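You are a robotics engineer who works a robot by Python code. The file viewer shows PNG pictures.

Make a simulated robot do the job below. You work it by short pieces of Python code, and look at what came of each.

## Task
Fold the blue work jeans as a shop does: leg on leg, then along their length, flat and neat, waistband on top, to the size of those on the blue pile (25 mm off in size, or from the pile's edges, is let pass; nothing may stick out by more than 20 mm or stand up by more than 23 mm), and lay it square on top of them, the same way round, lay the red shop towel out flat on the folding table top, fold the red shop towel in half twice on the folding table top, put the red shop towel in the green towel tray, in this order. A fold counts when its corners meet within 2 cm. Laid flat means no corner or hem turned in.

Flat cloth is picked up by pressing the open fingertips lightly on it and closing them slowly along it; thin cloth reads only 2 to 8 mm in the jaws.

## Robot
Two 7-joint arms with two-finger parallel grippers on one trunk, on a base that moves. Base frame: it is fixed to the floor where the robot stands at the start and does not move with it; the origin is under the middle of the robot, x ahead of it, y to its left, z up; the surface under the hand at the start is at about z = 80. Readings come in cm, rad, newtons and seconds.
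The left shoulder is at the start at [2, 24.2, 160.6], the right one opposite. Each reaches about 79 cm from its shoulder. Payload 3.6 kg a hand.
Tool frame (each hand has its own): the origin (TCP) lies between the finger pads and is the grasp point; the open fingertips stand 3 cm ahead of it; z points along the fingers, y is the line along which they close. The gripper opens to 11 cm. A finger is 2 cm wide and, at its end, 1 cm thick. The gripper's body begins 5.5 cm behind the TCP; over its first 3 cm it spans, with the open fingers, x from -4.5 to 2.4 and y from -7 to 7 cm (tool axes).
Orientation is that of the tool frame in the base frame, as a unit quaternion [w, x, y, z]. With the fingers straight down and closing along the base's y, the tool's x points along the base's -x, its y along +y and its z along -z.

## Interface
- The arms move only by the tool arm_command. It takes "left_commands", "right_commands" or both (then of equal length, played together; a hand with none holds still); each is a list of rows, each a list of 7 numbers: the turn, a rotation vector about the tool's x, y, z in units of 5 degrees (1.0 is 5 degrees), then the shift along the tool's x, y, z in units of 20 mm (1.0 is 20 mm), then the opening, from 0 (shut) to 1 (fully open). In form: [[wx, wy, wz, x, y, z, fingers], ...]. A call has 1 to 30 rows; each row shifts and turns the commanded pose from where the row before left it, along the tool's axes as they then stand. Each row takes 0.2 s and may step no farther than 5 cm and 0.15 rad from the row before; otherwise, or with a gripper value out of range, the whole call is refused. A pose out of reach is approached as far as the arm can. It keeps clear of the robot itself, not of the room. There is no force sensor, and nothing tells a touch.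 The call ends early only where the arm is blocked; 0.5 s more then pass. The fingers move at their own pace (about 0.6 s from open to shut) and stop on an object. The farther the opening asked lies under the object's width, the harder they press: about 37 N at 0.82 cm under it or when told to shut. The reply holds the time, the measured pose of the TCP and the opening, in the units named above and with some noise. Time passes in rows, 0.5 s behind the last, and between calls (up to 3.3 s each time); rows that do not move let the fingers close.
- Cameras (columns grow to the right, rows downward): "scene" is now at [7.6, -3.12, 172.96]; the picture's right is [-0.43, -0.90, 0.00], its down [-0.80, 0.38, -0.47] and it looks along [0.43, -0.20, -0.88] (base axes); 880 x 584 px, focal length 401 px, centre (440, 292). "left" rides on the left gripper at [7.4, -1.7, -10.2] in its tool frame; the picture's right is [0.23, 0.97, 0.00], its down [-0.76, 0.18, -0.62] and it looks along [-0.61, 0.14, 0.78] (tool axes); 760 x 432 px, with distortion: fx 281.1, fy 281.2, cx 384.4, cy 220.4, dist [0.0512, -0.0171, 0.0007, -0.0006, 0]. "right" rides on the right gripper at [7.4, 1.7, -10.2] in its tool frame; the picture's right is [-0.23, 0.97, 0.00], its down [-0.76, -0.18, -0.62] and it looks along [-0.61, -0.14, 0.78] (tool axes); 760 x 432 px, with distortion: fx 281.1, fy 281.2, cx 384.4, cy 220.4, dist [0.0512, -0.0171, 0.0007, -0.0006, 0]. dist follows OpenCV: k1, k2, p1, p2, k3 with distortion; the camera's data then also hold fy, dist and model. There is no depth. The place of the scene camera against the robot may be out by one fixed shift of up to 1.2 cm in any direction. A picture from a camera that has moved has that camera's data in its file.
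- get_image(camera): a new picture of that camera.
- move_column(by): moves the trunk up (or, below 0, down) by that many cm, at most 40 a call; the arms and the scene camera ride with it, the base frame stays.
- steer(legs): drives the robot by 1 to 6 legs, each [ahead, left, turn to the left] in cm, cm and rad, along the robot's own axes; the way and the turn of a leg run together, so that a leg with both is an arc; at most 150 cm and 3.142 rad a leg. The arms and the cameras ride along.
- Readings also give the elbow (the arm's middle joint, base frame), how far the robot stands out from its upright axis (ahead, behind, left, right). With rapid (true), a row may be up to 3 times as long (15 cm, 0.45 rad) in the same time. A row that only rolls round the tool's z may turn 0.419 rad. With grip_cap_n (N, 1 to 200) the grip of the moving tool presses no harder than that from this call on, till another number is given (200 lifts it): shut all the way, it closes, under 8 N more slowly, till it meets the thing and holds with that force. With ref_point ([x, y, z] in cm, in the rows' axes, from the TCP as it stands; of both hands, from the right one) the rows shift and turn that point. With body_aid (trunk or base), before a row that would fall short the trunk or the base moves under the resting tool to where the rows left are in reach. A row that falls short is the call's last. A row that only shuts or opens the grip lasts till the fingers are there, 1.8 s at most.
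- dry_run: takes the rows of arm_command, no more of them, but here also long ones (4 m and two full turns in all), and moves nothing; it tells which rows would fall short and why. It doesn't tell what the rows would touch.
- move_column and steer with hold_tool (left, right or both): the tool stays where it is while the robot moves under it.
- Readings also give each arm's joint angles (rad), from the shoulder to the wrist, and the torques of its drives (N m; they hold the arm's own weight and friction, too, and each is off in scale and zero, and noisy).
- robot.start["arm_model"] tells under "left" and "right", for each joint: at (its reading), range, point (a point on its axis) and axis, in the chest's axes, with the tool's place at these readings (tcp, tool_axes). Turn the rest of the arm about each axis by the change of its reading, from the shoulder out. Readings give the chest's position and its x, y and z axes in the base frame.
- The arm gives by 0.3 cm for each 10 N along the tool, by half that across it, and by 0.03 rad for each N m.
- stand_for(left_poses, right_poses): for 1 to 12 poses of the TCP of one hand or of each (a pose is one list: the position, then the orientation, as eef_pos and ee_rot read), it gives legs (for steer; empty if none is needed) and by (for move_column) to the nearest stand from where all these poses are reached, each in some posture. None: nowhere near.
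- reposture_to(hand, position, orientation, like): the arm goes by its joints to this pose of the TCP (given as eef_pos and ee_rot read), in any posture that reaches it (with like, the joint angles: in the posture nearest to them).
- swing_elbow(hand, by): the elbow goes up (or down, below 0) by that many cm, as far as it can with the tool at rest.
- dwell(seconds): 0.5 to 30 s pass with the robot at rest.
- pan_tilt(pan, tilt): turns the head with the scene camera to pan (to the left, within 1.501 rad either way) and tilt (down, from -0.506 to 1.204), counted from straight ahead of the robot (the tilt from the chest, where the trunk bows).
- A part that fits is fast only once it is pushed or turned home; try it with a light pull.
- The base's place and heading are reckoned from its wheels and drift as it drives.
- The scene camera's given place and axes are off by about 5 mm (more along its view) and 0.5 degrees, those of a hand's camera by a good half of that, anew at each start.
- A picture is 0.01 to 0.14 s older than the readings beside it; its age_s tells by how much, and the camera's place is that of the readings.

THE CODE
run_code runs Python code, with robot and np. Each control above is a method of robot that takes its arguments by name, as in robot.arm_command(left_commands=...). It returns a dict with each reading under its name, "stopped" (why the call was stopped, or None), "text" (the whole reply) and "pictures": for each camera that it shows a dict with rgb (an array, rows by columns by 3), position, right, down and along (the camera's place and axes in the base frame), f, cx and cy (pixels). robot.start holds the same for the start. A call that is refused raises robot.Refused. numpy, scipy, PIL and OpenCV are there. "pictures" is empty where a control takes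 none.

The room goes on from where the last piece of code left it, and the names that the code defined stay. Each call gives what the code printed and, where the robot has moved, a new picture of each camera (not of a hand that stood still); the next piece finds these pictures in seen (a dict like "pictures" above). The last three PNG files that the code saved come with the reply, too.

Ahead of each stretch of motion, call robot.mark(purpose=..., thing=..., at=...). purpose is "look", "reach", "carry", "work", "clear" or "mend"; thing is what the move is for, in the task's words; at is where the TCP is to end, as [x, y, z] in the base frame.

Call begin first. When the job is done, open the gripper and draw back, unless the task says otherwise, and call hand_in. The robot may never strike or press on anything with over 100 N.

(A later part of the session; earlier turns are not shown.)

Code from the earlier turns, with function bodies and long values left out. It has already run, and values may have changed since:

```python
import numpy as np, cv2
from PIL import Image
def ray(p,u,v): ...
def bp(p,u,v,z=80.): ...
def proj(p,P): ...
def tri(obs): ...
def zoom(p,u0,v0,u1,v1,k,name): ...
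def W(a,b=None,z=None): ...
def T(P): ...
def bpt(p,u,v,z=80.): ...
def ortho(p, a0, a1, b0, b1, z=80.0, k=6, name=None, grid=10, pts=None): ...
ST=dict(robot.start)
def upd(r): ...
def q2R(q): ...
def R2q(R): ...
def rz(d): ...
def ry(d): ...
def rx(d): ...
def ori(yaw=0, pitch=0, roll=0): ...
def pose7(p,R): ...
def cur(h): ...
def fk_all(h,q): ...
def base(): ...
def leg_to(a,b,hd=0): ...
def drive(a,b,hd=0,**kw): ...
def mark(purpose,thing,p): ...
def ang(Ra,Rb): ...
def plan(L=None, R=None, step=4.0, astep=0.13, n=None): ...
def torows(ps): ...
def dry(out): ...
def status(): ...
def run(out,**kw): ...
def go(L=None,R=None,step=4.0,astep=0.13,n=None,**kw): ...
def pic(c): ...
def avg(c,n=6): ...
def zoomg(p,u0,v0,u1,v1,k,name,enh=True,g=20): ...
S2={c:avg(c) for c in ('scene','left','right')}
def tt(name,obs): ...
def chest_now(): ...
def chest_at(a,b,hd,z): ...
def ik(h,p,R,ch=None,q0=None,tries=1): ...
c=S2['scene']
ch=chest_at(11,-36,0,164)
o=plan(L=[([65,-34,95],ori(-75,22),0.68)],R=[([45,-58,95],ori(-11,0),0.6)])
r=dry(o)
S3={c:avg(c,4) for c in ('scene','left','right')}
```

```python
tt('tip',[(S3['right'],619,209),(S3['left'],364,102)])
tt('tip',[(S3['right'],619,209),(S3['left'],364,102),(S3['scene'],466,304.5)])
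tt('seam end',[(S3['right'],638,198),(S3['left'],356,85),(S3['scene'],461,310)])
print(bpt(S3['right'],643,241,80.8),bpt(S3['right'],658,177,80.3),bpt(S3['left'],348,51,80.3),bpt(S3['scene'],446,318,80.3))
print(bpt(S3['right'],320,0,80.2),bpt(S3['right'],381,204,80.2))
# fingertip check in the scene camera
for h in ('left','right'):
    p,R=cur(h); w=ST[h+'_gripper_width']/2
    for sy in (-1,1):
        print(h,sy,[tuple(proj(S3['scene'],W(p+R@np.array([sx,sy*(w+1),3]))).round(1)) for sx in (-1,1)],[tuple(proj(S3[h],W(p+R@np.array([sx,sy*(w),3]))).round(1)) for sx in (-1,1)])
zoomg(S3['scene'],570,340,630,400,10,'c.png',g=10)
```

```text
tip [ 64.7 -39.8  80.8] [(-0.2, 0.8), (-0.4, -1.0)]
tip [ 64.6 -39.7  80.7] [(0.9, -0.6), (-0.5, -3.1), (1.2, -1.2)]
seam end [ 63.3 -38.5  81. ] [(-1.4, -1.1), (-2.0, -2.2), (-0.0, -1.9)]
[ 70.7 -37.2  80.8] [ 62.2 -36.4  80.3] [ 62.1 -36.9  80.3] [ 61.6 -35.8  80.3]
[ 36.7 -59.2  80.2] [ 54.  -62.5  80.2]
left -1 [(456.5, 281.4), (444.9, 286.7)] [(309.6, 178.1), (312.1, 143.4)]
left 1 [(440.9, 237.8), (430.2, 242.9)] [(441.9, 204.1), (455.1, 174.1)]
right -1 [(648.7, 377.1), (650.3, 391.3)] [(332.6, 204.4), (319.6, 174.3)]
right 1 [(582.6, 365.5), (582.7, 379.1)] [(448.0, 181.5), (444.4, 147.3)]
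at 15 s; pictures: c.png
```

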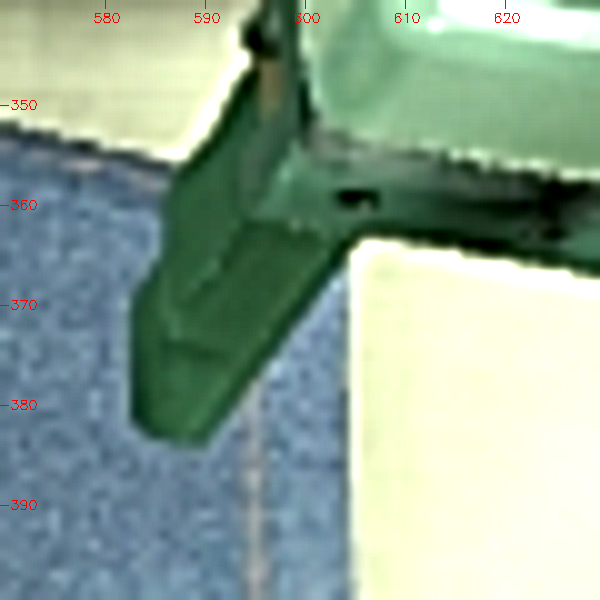

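```python
def jac(h):
    cp,cR=chest_now(); p,R,pts,axs=fk_all(h,ST[h+'_joint angles'])
    Jv=np.cross(axs,(p-pts)/100); return (cR@Jv.T)   # 3x7
def force(h,tau0):
    d=np.array(ST[h+'_joint torques'])-tau0
    return (-np.linalg.lstsq(jac(h).T,d,rcond=None)[0]).round(1)
def tq(h): return np.array(ST[h+'_joint torques'])
def tcp_for(tip,R): return np.array(tip,float)-3*R[:,2]
RL=ori(-85,22); RR=ori(-11,0)
pl=tcp_for([66.7,-37.6,81.2],RL); pr=tcp_for([46.1,-57.1,80.9],RR)
mark('reach','blue work jeans',pl)
go(L=[(pl+[0,0,4],RL,0.66),(pl,RL,0.66)],R=[(pr+[0,0,4],RR,0.55),(pr,RR,0.55)],step=[3,2])
t0={h:tq(h) for h in ('left','right')}
status()
go(L=[(pl-[0,0,.8],RL,None)],R=[(pr-[0,0,.8],RR,None)])
for h in t0: print(h,cur(h)[0].round(2),force(h,t0[h]))
```

```text
left err [-0.05 -0.04  0.25] 0.1 w 7.19 rows 5
right err [ 0.13  0.02 -0.28] 0.1 w 6.08 rows 5
left [ 66.5 -36.5  84.2] z [ 0.03 -0.37 -0.93] y [1.   0.09 0.  ] w 7.19 q [ 1.08 -0.18 -1.03  0.34  1.5  -1.23 -0.81] elb [ 42. -19. 113.]
right [ 46.2 -57.1  83.6] z [ 0. -0. -1.] y [ 0.19  0.98 -0.  ] w 6.08 q [ 0.76  0.83 -1.33  1.88  1.36 -1.61  1.74] elb [ 31. -80. 111.]
base [ 10.6 -34.7   0.5] chest [ 13.3 -35.  128.4] t 17.6
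left err [-0.12  0.1   0.66] 0.2 w 7.19 rows 1
right err [-0.03 -0.14  0.15] 0.2 w 6.08 rows 1
left [ 66.48 -36.38  83.84] [ 1.5 -1.  -2.2]
right [ 46.07 -57.24  83.25] [-0.3 -0.9  7.1]
at 18 s; pictures: scene, right, left
```

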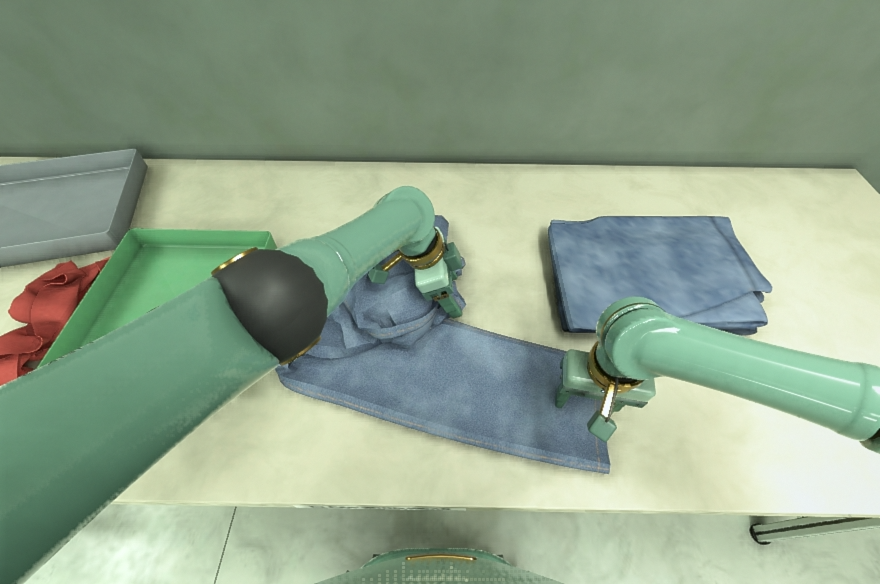

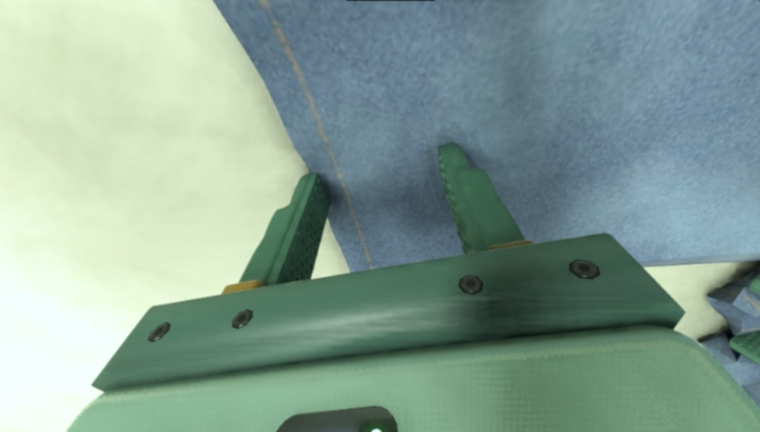

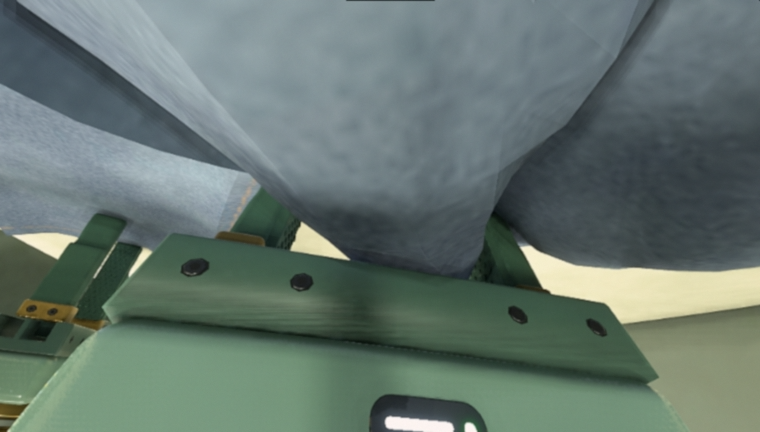

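```python
mark('work','blue work jeans',[66,-38,100])
go(L=[(None,None,0),(None,None,0)],R=[(None,None,0),(None,None,0)],n=[8,2])
status()
go(L=[([65,-40,98],ori(-70,28),0)],R=[([46,-56,95],RR,0)],step=2.5)
status()
```

```text
left err [-0.01 -0.    0.02] 0.1 w 0.74 rows 10
right err [0.06 0.15 0.22] 0.6 w 0.87 rows 10
left [ 66.5 -36.4  83.9] z [ 0.03 -0.37 -0.93] y [ 1.    0.09 -0.  ] w 0.74 q [ 1.12 -0.26 -0.98  0.15  1.5  -1.18 -0.94] elb [ 42. -21. 115.]
right [ 46.1 -57.1  83.5] z [ 0.01  0.01 -1.  ] y [0.19 0.98 0.01] w 0.87 q [ 0.75  0.83 -1.33  1.88  1.34 -1.59  1.73] elb [ 31. -80. 111.]
base [ 10.6 -34.7   0.5] chest [ 13.3 -35.  128.4] t 22.0
left err [ 0.29  0.17 -0.05] 0.2 w 0.71 rows 6
right err [ 0.07  0.05 -0.17] 0.4 w 0.88 rows 6
left [ 65.3 -39.8  98. ] z [ 0.16 -0.44 -0.88] y [0.94 0.34 0.  ] w 0.71 q [ 1.07  0.09 -1.05  1.19  1.46 -1.49  0.09] elb [ 42. -11. 112.]
right [ 46.1 -55.9  94.8] z [-0. -0. -1.] y [ 0.2   0.98 -0.  ] w 0.88 q [ 0.99  0.9  -1.32  2.14  1.7  -1.89  2.  ] elb [ 33. -82. 116.]
base [ 10.6 -34.7   0.5] chest [ 13.3 -35.  128.4] t 23.7
at 24 s; pictures: scene, right, left
```

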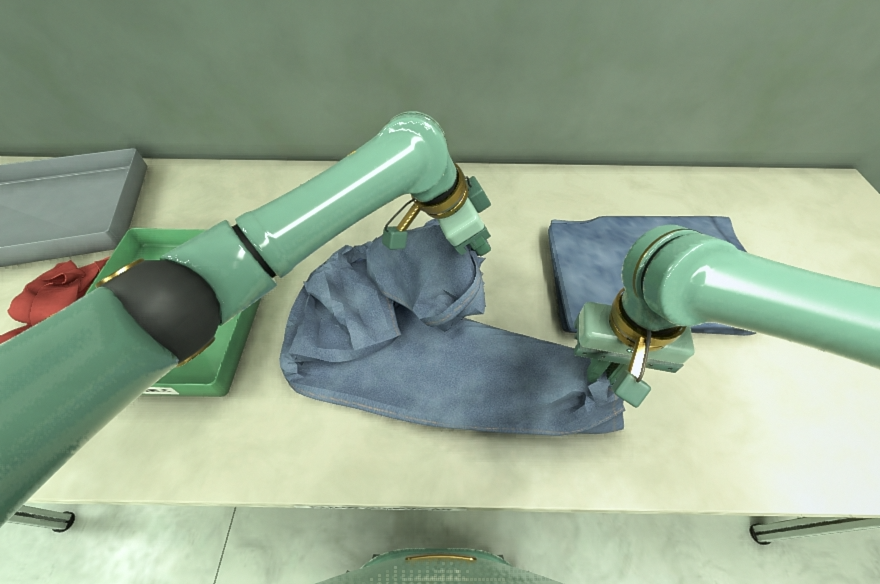

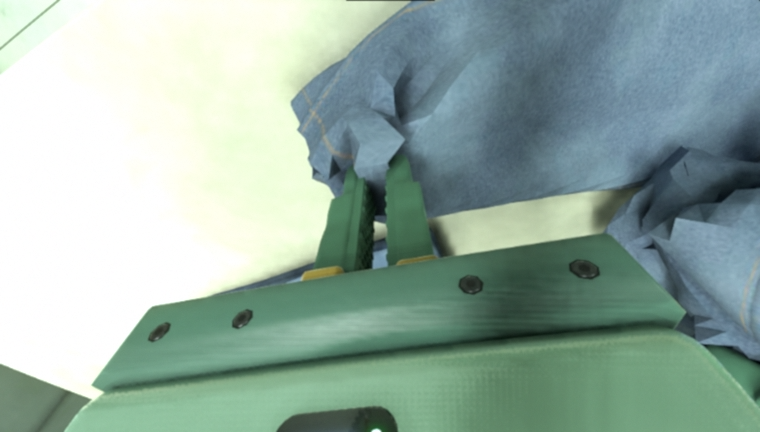

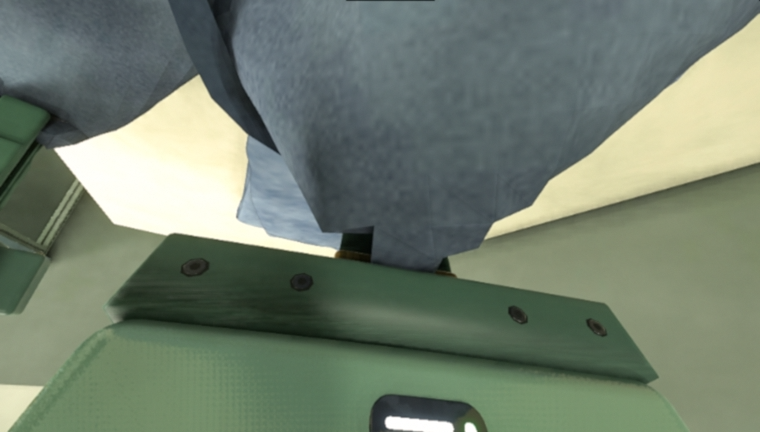

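```python
mark('work','blue work jeans',[64,-22,135])
o=plan(L=[([64,-22,135],ori(-35,55),0)],R=[([48,-46,135],ori(10,45),0)],step=4)
r=dry(o)
if 'every row' in r['text']:
    run(o)
    r=upd(robot.move_column(by=35)); print(r['stopped'])
status()
```

```text
every row is in reach
left err [-0.13 -0.18 -0.17] 0.1 w 0.7 rows 11
right err [-0.2  -0.19  0.02] 0.3 w 0.89 rows 11
None
left [ 63.9 -22.3 170. ] z [ 0.68 -0.47 -0.57] y [0.57 0.82 0.  ] w 0.7 q [ 1.56  0.69 -0.97  1.79  1.7  -1.52  0.9 ] elb [ 38.   7. 164.]
right [ 48.1 -45.8 169.8] z [ 0.69  0.12 -0.71] y [-0.18  0.98 -0.  ] w 0.89 q [ 2.31  0.7  -1.58  2.24  2.06 -1.72  1.94] elb [ 32. -77. 181.]
base [ 10.6 -34.7   0.5] chest [ 10.7 -35.  163.6] t 31.0
at 31 s; pictures: scene, right, left
```

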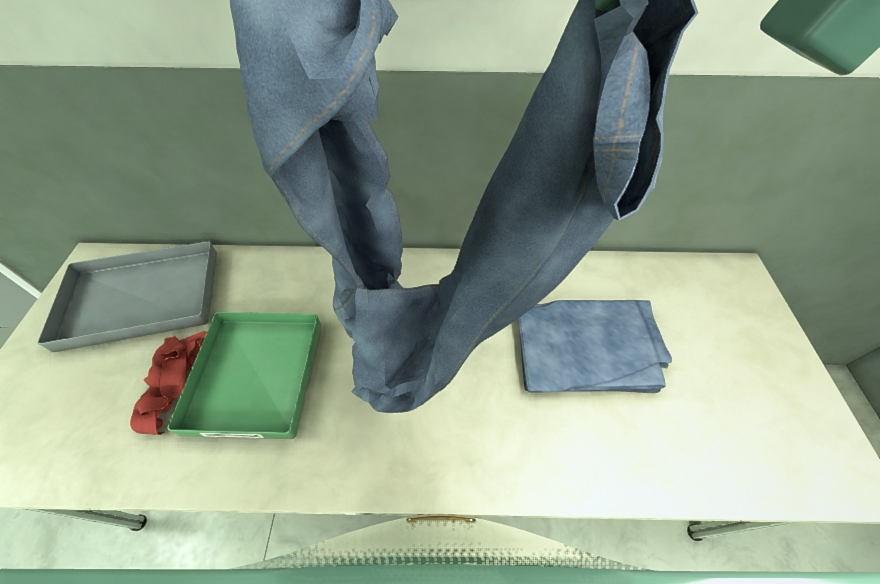

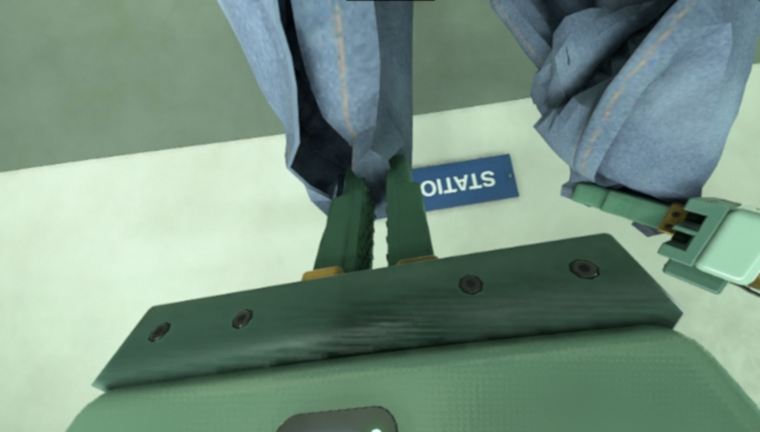

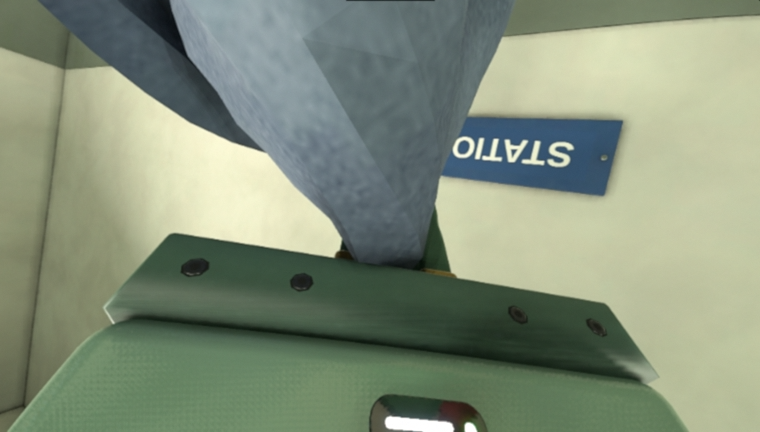

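```python
zoomg(seen['scene'],300,180,560,430,4,'a.png')
mark('work','blue work jeans',[62,-10,183])
o=plan(L=[([62,-10,183],ori(-25,70),0)],R=[([54,-50,192],ori(10,70),0)],step=4)
r=dry(o)
if 'every row' in r['text']:
    run(o)
status()
p=avg('scene',4); zoomg(p,280,120,560,420,4,'b.png')
```

```text
every row is in reach
left err [-0.03  0.02  0.05] 0.3 w 0.72 rows 6
right err [0.02 0.1  0.21] 0.2 w 0.89 rows 6
left [ 62. -10. 183.] z [ 0.85 -0.4  -0.35] y [0.42 0.91 0.  ] w 0.72 q [ 1.69  0.89 -0.8   1.75  1.76 -1.52  0.84] elb [ 33.  12. 168.]
right [ 54.  -49.9 192.2] z [ 0.93  0.16 -0.34] y [-0.18  0.98 -0.  ] w 0.89 q [ 2.4   0.69 -1.38  1.76  1.88 -1.72  1.5 ] elb [ 30. -77. 183.]
base [ 10.6 -34.7   0.5] chest [ 10.7 -34.9 163.5] t 32.7
at 33 s; pictures: scene, right, left, a.png, b.png
```

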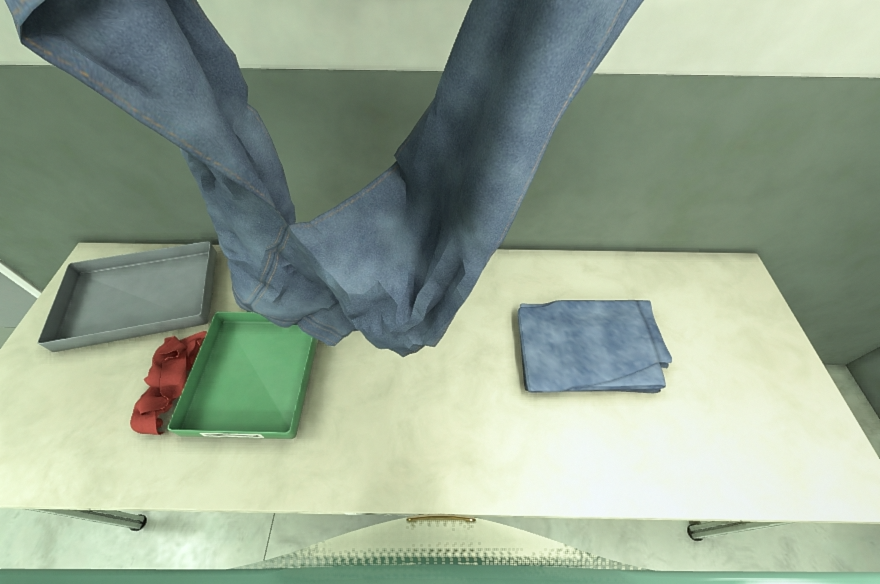

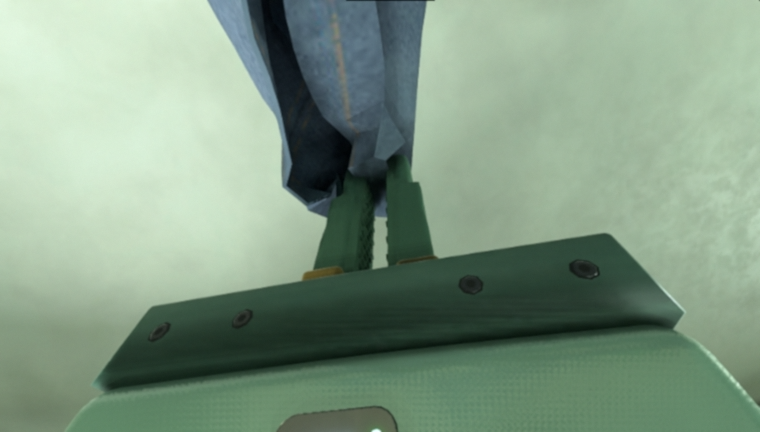

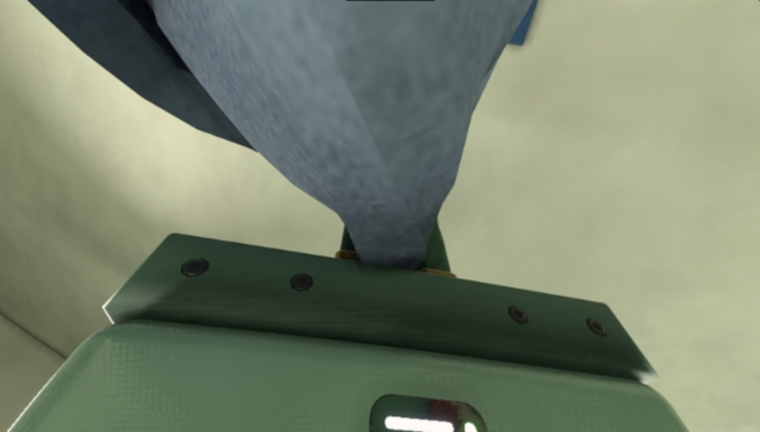

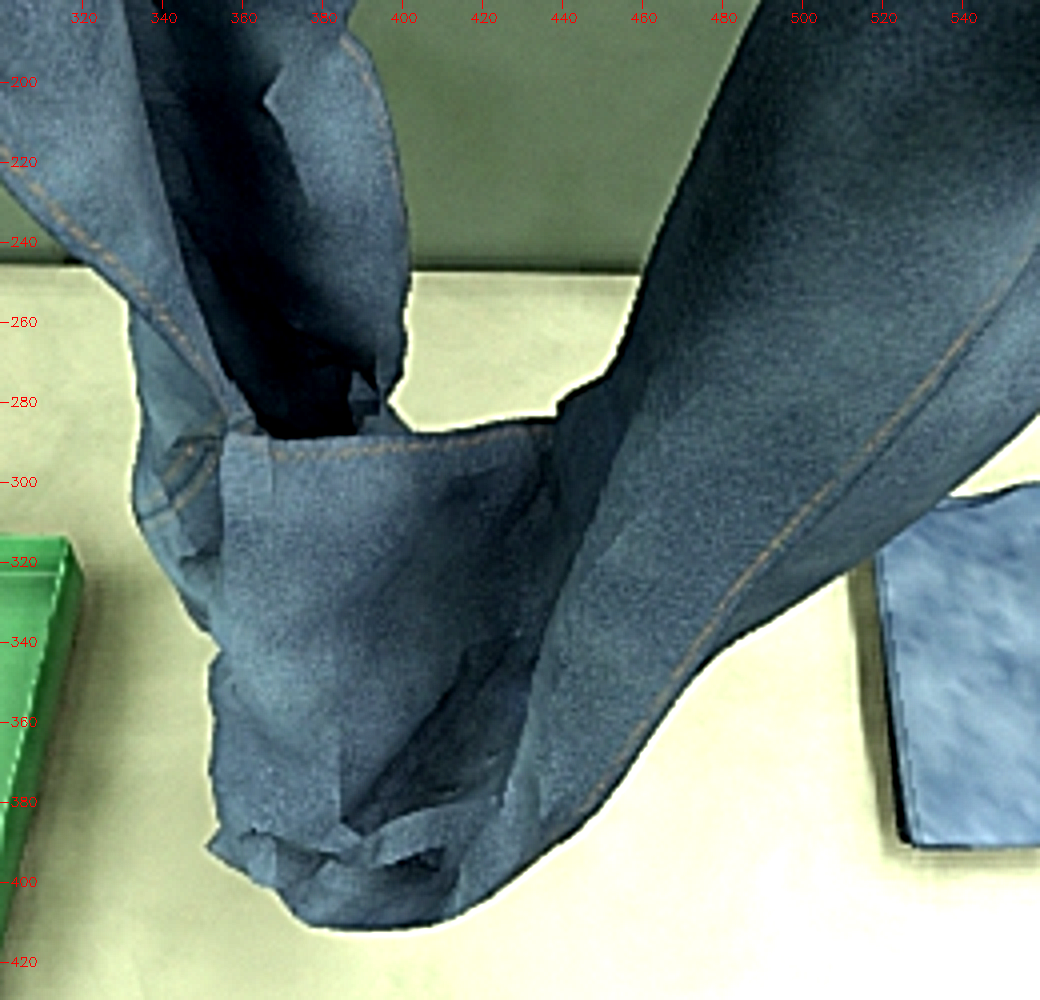

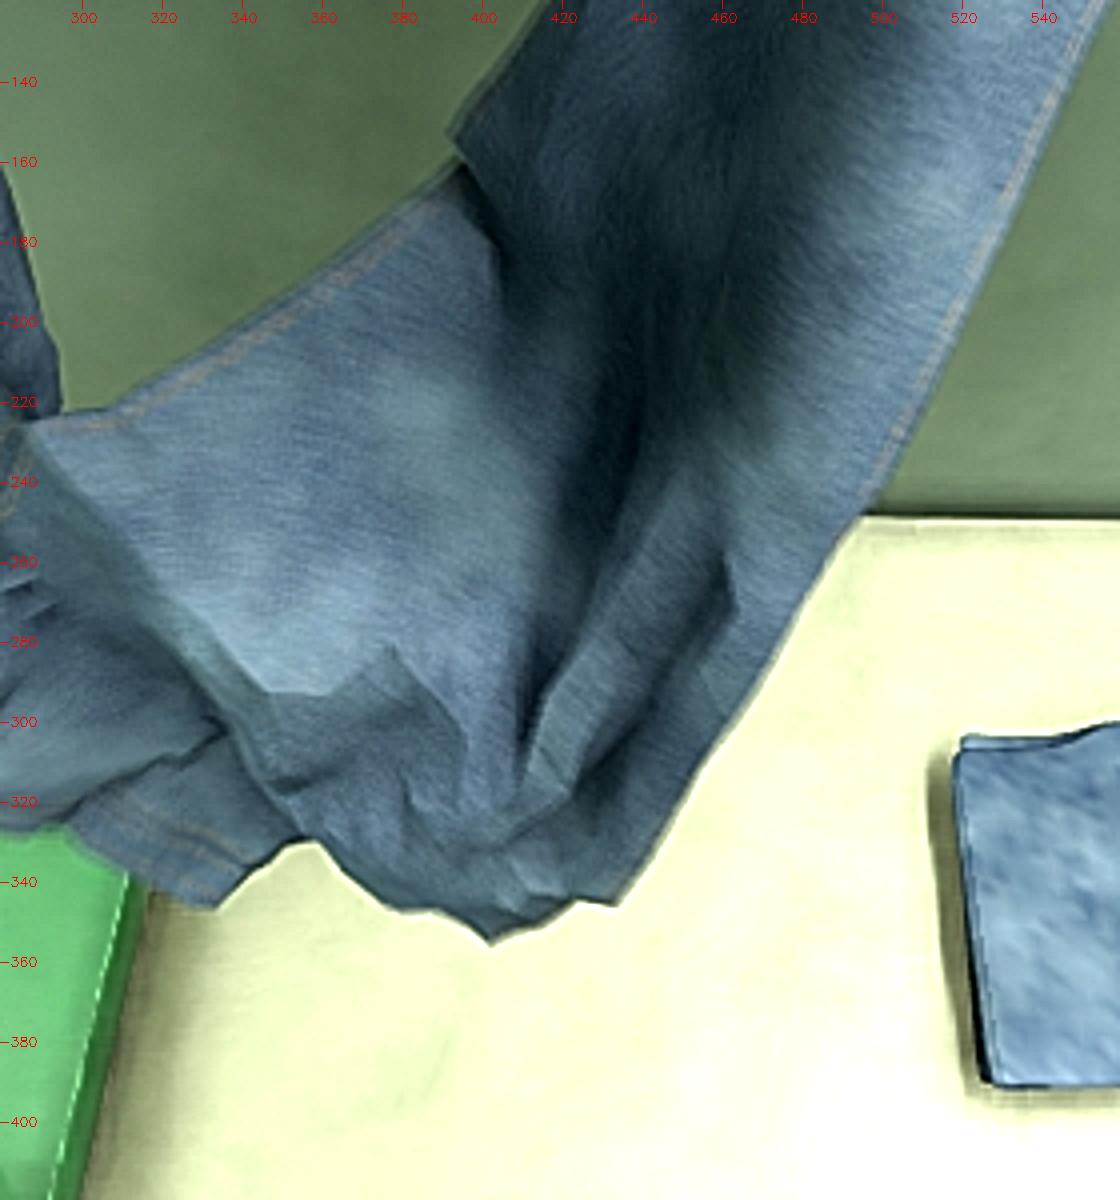

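```python
mark('work','blue work jeans',[60,-17,170])
o=plan(L=[([60,-17,170],ori(-25,60),0)],R=[([58,-44,197],ori(10,75),0)],step=4)
r=dry(o)
if 'every row' in r['text']:
    run(o)
status()
p=avg('scene',4); zoomg(p,280,120,560,420,4,'b.png')
```

```text
every row is in reach
left err [ 0.27 -0.02  0.03] 0.1 w 0.72 rows 4
right err [ 0.2  -0.02 -0.13] 0.3 w 0.88 rows 4
left [ 60.3 -17.  170. ] z [ 0.79 -0.37 -0.5 ] y [ 0.42  0.91 -0.  ] w 0.72 q [ 1.53  0.89 -0.96  2.04  1.6  -1.52  1.13] elb [ 34.  12. 164.]
right [ 58.2 -44.  196.9] z [ 0.95  0.17 -0.26] y [-0.17  0.99  0.  ] w 0.88 q [ 2.39  0.44 -1.36  1.47  1.72 -1.64  1.43] elb [ 32. -70. 186.]
base [ 10.6 -34.7   0.5] chest [ 10.9 -34.9 163.6] t 34.0
at 34 s; pictures: scene, right, left, b.png
```

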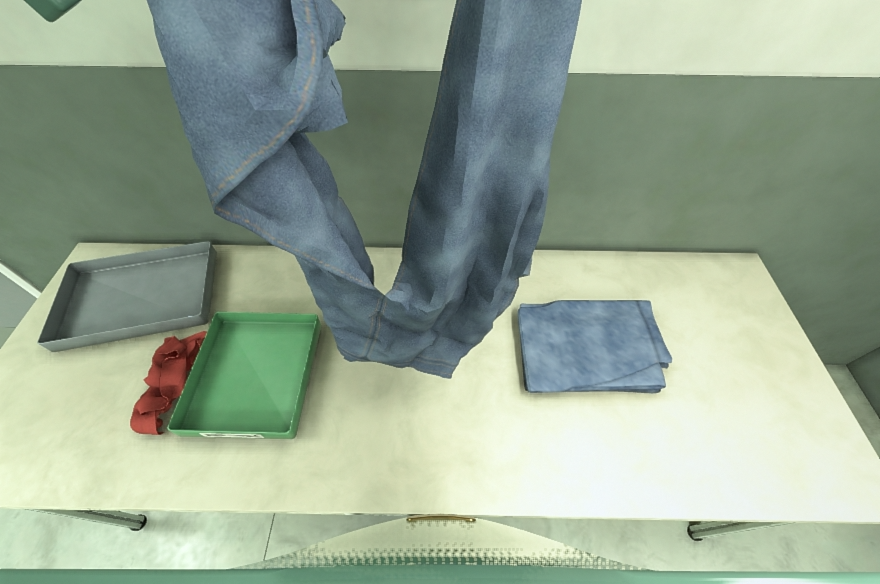

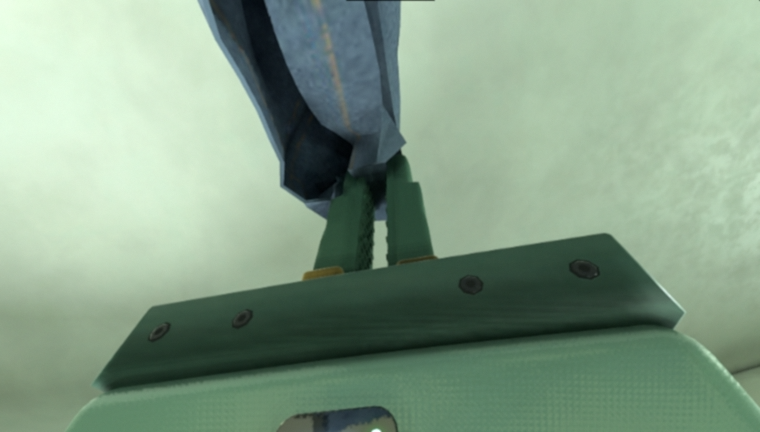

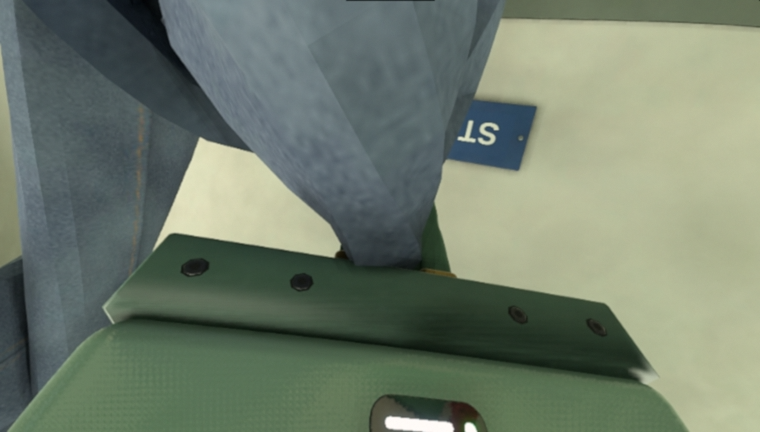

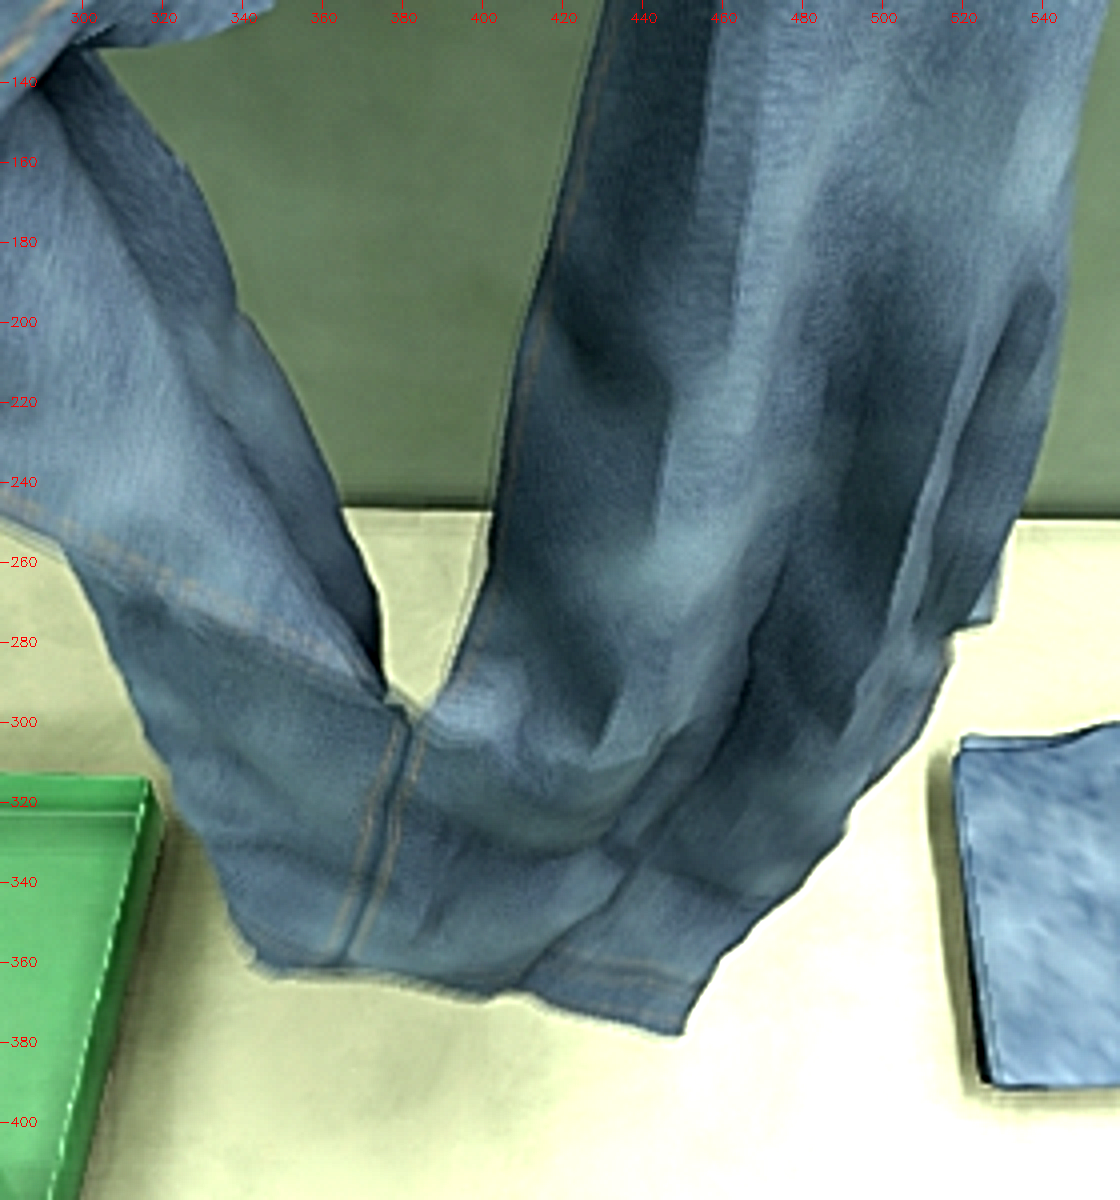

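```python
mark('carry','blue work jeans',[72,-24,170])
o=plan(L=[([74,-24,171],ori(5,55),0)],R=[([45,-26,196],ori(25,75),0)],step=3)
r=dry(o)
if 'every row' in r['text']:
    run(o)
status()
p=avg('scene',1); zoomg(p,280,150,520,450,4,'b.png')
```

```text
every row is in reach
left err [-0.08 -0.03 -0.08] 0.1 w 0.72 rows 8
right err [-0.45 -0.3  -0.04] 0.2 w 0.9 rows 8
left [ 73.9 -24.  170.9] z [ 0.82  0.07 -0.57] y [-0.09  1.   -0.  ] w 0.72 q [ 1.73  0.29 -1.2   1.3   1.35 -1.81  1.53] elb [ 43.  -4. 170.]
right [ 44.6 -26.3 196. ] z [ 0.88  0.41 -0.26] y [-0.42  0.91 -0.  ] w 0.9 q [ 2.54  0.14 -1.29  1.53  1.84 -1.64  1.68] elb [ 30. -61. 190.]
base [ 10.6 -34.7   0.5] chest [ 10.7 -35.  163.5] t 36.2
at 36 s; pictures: scene, right, left, b.png
```

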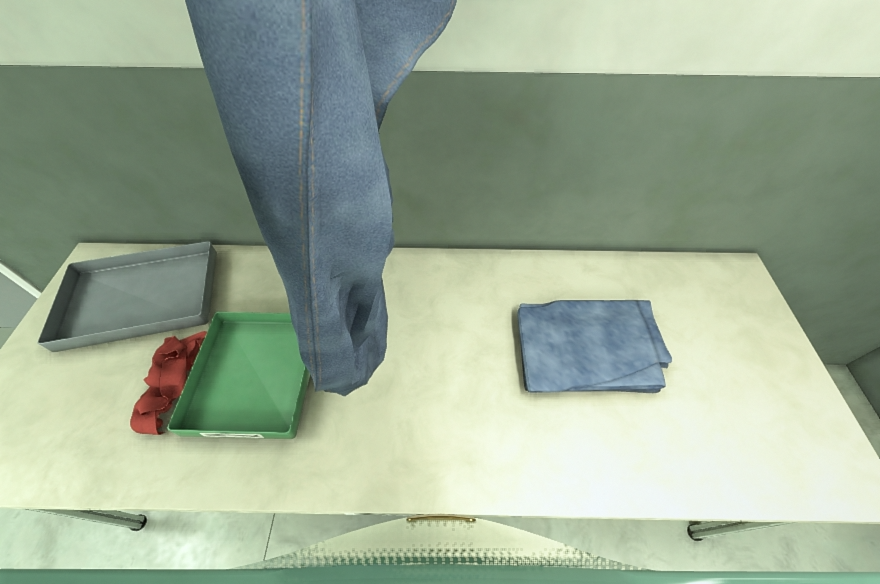

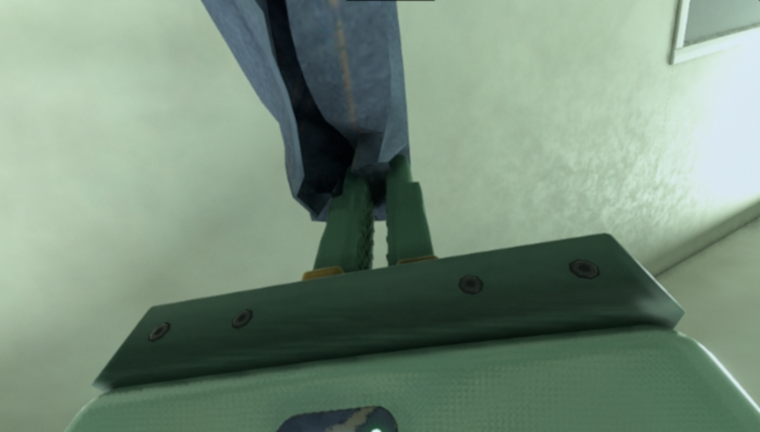

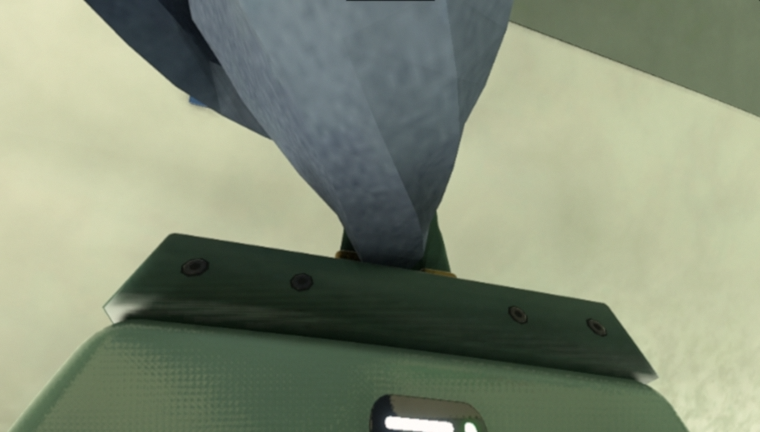

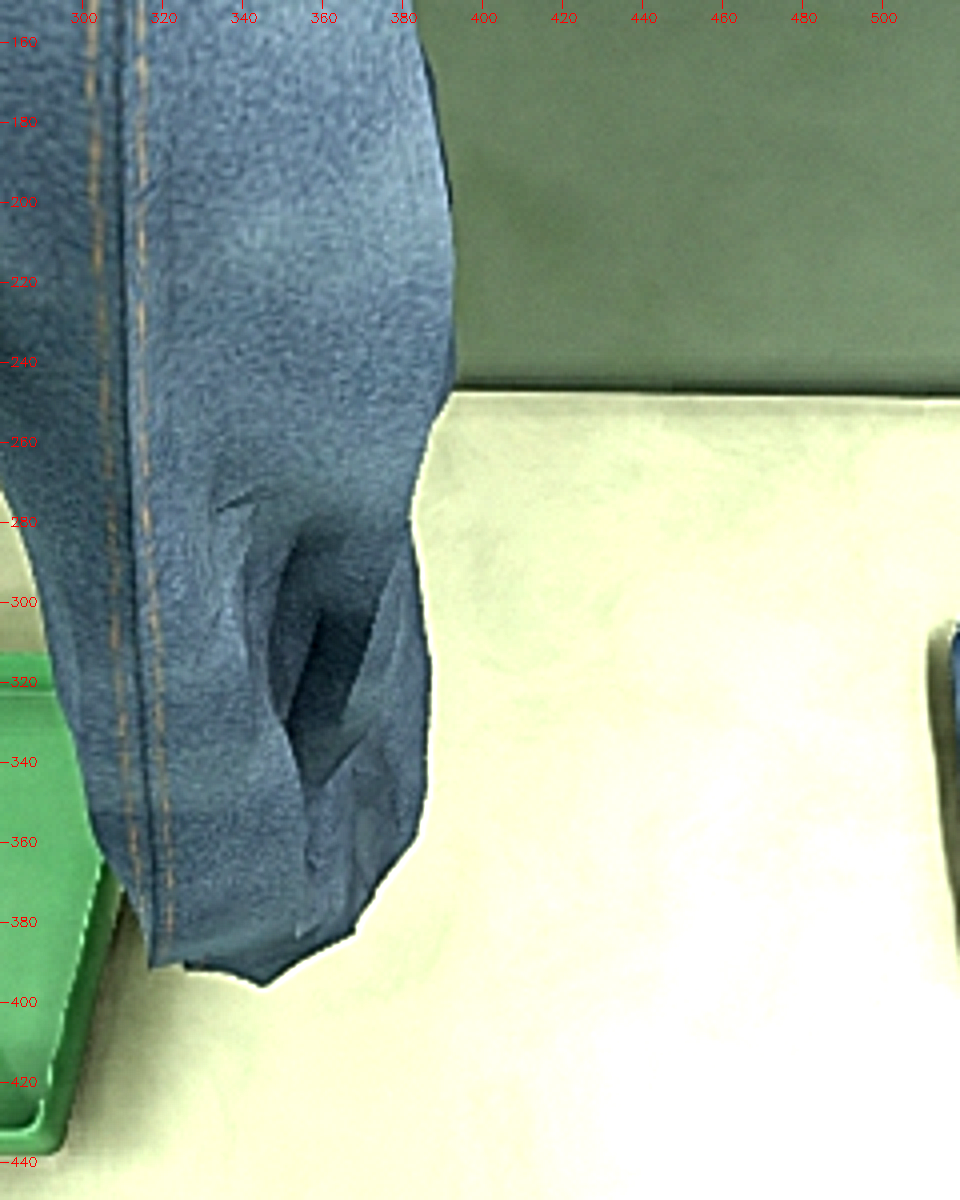

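```python
mark('carry','blue work jeans',[72,-55,130])
o=plan(L=[([73,-21,159],ori(5,50),0),([72,-55,129],ori(-15,45),0)],R=[([46,-23,184],ori(25,72),0),([46,-58,154],ori(0,55),0)],step=3)
r=dry(o)
if 'every row' in r['text']:
    run(o)
status()
```

```text
left hand would fall short: row 19, 20, 21 (row 19: joint 2 at its end (1 is at the shoulder); short by 2.7 cm and 0.017 rad; no clear posture reaches the last pose from here; it does with the base 7.1 cm ahead and -7.1 to the left; with body_aid the robot looks for a place from which the rows are in reach)
right hand would fall short: row 15, 16, 17, 18, 19, 20, 21 (row 15: joint 4 at its end (1 is at the shoulder); short by 1.1 cm and 0.0 rad; the last pose is in reach with the trunk moved by -15.0 cm; with body_aid the robot looks for a place from which the rows are in reach)
left [ 73.9 -24.  170.9] z [ 0.82  0.07 -0.57] y [-0.09  1.   -0.  ] w 0.72 q [ 1.73  0.29 -1.2   1.3   1.35 -1.81  1.53] elb [ 43.  -4. 170.]
right [ 44.6 -26.3 196. ] z [ 0.88  0.41 -0.26] y [-0.42  0.91 -0.  ] w 0.9 q [ 2.54  0.14 -1.29  1.53  1.84 -1.64  1.68] elb [ 30. -61. 190.]
base [ 10.6 -34.7   0.5] chest [ 10.7 -35.  163.5] t 36.2
at 36 s; pictures: scene
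```

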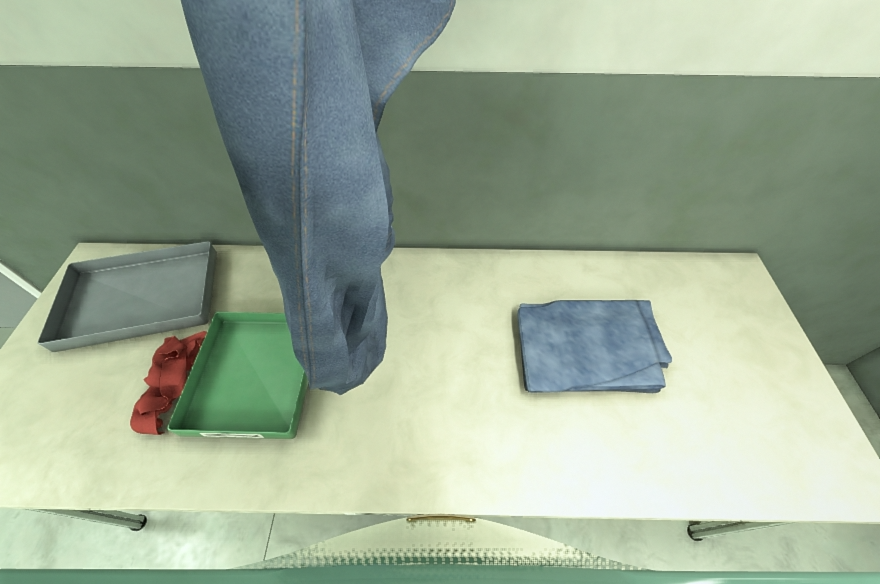

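```python
r=upd(robot.move_column(by=-14)); print(r['stopped']); status()
P1=pic('scene'); Image.fromarray(P1['rgb']).save('a.png')
o=plan(L=[([71,-52,132],ori(-20,45),0)],R=[([46,-55,157],ori(10,50),0)],step=3)
r=dry(o)
if 'every row' in r['text']:
    run(o)
status()
```

```text
None
left [ 73.7 -23.9 157.2] z [ 0.82  0.07 -0.57] y [-0.09  1.   -0.  ] w 0.72 q [ 1.55  0.18 -0.85  1.31  1.16 -2.02  1.45] elb [ 44.  -7. 151.]
right [ 44.6 -26.1 182.2] z [ 0.88  0.41 -0.26] y [-0.42  0.91 -0.  ] w 0.9 q [ 2.55  0.13 -1.29  1.51  1.85 -1.65  1.67] elb [ 30. -60. 176.]
base [ 10.6 -34.7   0.5] chest [ 11.  -34.9 149.3] t 41.8
every row is in reach
left err [-0.29 -0.07 -0.09] 0.3 w 0.68 rows 13
right err [ 0.08 -0.12 -0.4 ] 0.4 w 0.89 rows 13
left [ 70.7 -52.1 131.9] z [ 0.67 -0.24 -0.71] y [0.34 0.94 0.  ] w 0.68 q [ 1.32 -0.38 -1.16  0.71  0.87 -1.27  1.1 ] elb [ 40. -25. 143.]
right [ 46.1 -55.1 156.6] z [ 0.75  0.14 -0.64] y [-0.18  0.98  0.  ] w 0.89 q [ 2.34  1.06 -1.52  2.41  2.08 -1.74  1.76] elb [ 26. -85. 162.]
base [ 10.6 -34.7   0.5] chest [ 11.  -35.  149.2] t 45.3
at 45 s; pictures: scene, right, left, a.png
```

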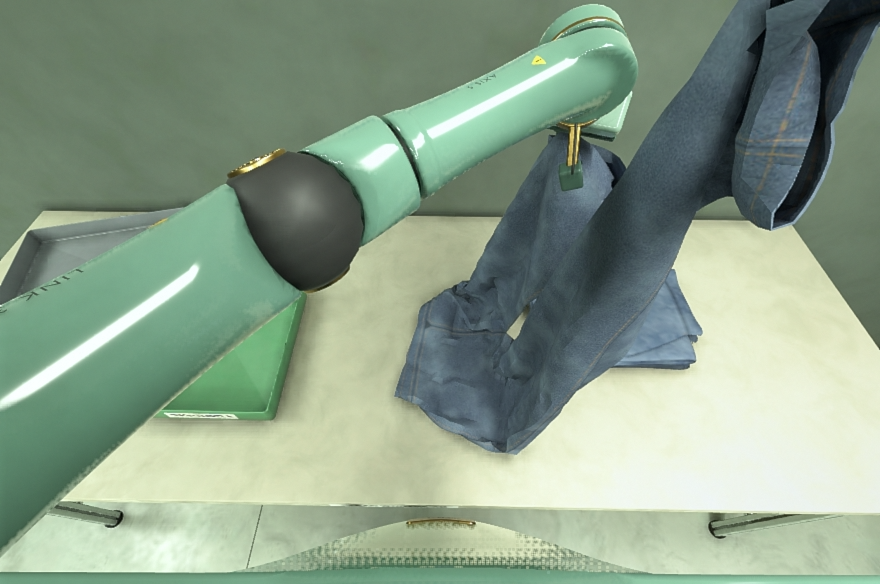

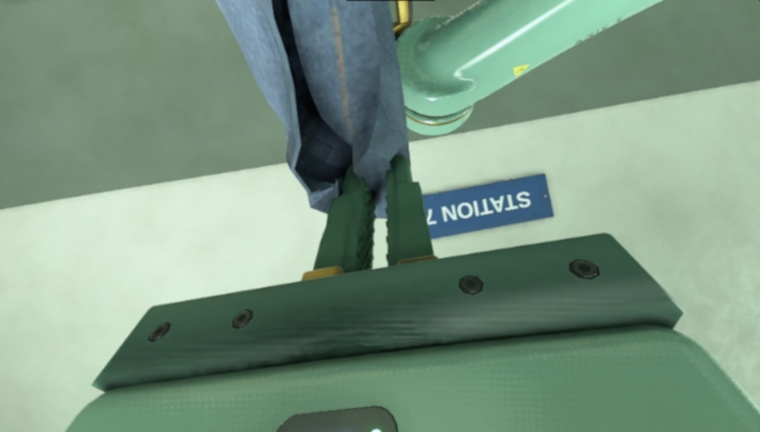

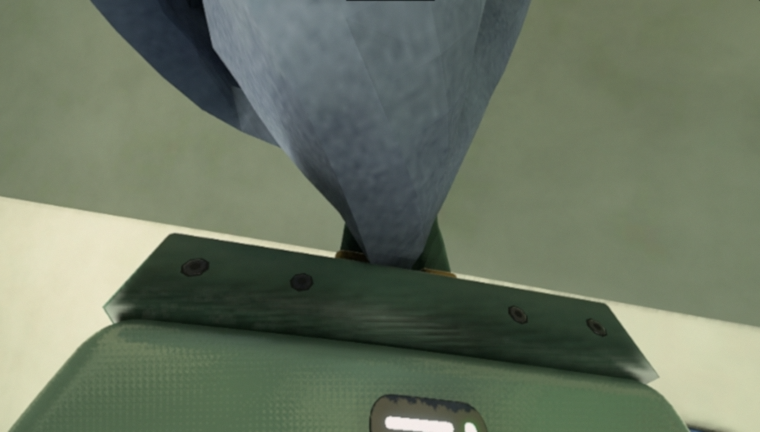

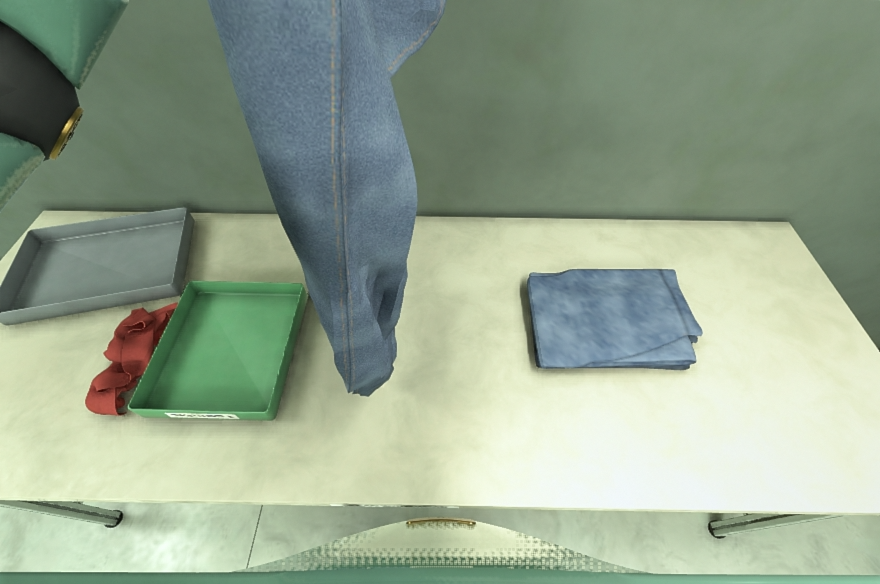

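```python
mark('carry','blue work jeans',[45,-100,92])
o=plan(L=[([69,-57,128],ori(-50,45),0)],R=[([46,-75,150],ori(0,45),0)],step=4)
r=dry(o)
if 'every row' in r['text']:
    run(o)
    r=upd(robot.move_column(by=-22)); print(r['stopped'])
    o=plan(L=[([68,-58,98],ori(-55,45),0)],R=[([46,-101,94],ori(-20,25),0)],step=4)
    r=dry(o)
    if 'every row' in r['text']: run(o)
status()
```

```text
left hand would fall short: row 6 (row 6: joint 2 at its end (1 is at the shoulder); short by 1.2 cm and 0.087 rad; the last pose is in reach with the trunk moved by -5.0 cm; with body_aid the robot looks for a place from which the rows are in reach)
left [ 70.7 -52.1 131.9] z [ 0.67 -0.24 -0.71] y [0.34 0.94 0.  ] w 0.68 q [ 1.32 -0.38 -1.16  0.71  0.87 -1.27  1.1 ] elb [ 40. -25. 143.]
right [ 46.1 -55.1 156.6] z [ 0.75  0.14 -0.64] y [-0.18  0.98  0.  ] w 0.89 q [ 2.34  1.06 -1.52  2.41  2.08 -1.74  1.76] elb [ 26. -85. 162.]
base [ 10.6 -34.7   0.5] chest [ 11.  -35.  149.2] t 45.3
at 45 s; pictures: scene
```

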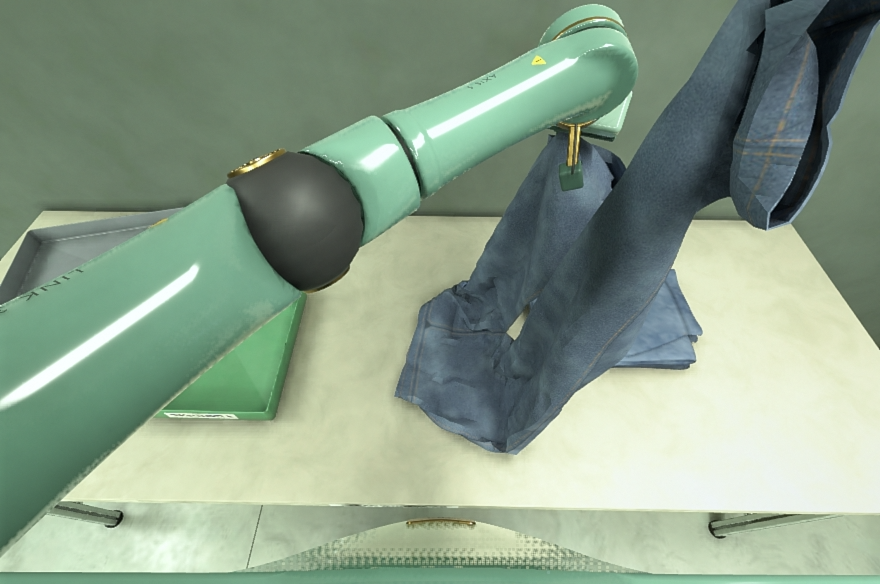

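```python
def tgo(L=None,R=None,step=4.0,astep=0.13,n=None,**kw):
    o=plan(L,R,step,astep,n)
    kk={}
    for h,ps in o.items():
        k=int(np.ceil((len(ps)-1)/30)); idx=list(range(0,len(ps)-1,k))+[len(ps)-1]
        kk[h+'_commands']=torows([ps[i] for i in idx])
    r=robot.dry_run(**kk)
    if 'every row' not in r['text']:
        print(r['text']); status(); raise RuntimeError('dry run: out of reach; nothing moved')
    return run(o,**kw)
def column(by,**kw):
    r=upd(robot.move_column(by=by,**kw)); print('column',r['stopped'],T(ST['chest position']).round(1)); return r
tgo(L=[([68,-55,131],ori(-42,52),0)],R=[([46,-74,151],ori(0,45),0)],step=4)
column(-22)
status()
for p,R in (([66,-60,98],ori(-55,50)),([66,-62,100],ori(-60,60)),([68,-60,100],ori(-50,55))):
    dry(plan(L=[(p,R,0)],R=[([46,-101,94],ori(-20,25),0)]))
```

```text
left err [ 0.15 -0.04  0.12] 0.2 w 0.67 rows 5
right err [-0.46 -0.31  0.18] 0.2 w 0.92 rows 5
column None [ 13.5 -35.  127.4]
left [ 68.2 -55.  109.1] z [ 0.58 -0.53 -0.62] y [ 0.67  0.74 -0.01] w 0.67 q [ 1.05 -0.33 -0.83  1.1   0.7  -1.25  0.6 ] elb [ 40. -23. 113.]
right [ 45.9 -73.9 129.2] z [ 0.71 -0.   -0.71] y [ 0.  1. -0.] w 0.92 q [ 1.22  1.84 -0.53  2.4   2.06 -1.53  1.16] elb [ 11. -90. 132.]
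base [ 10.6 -34.7   0.5] chest [ 13.5 -35.  127.4] t 53.4
every row is in reach
every row is in reach
every row is in reach
at 53 s; pictures: scene, right, left
```

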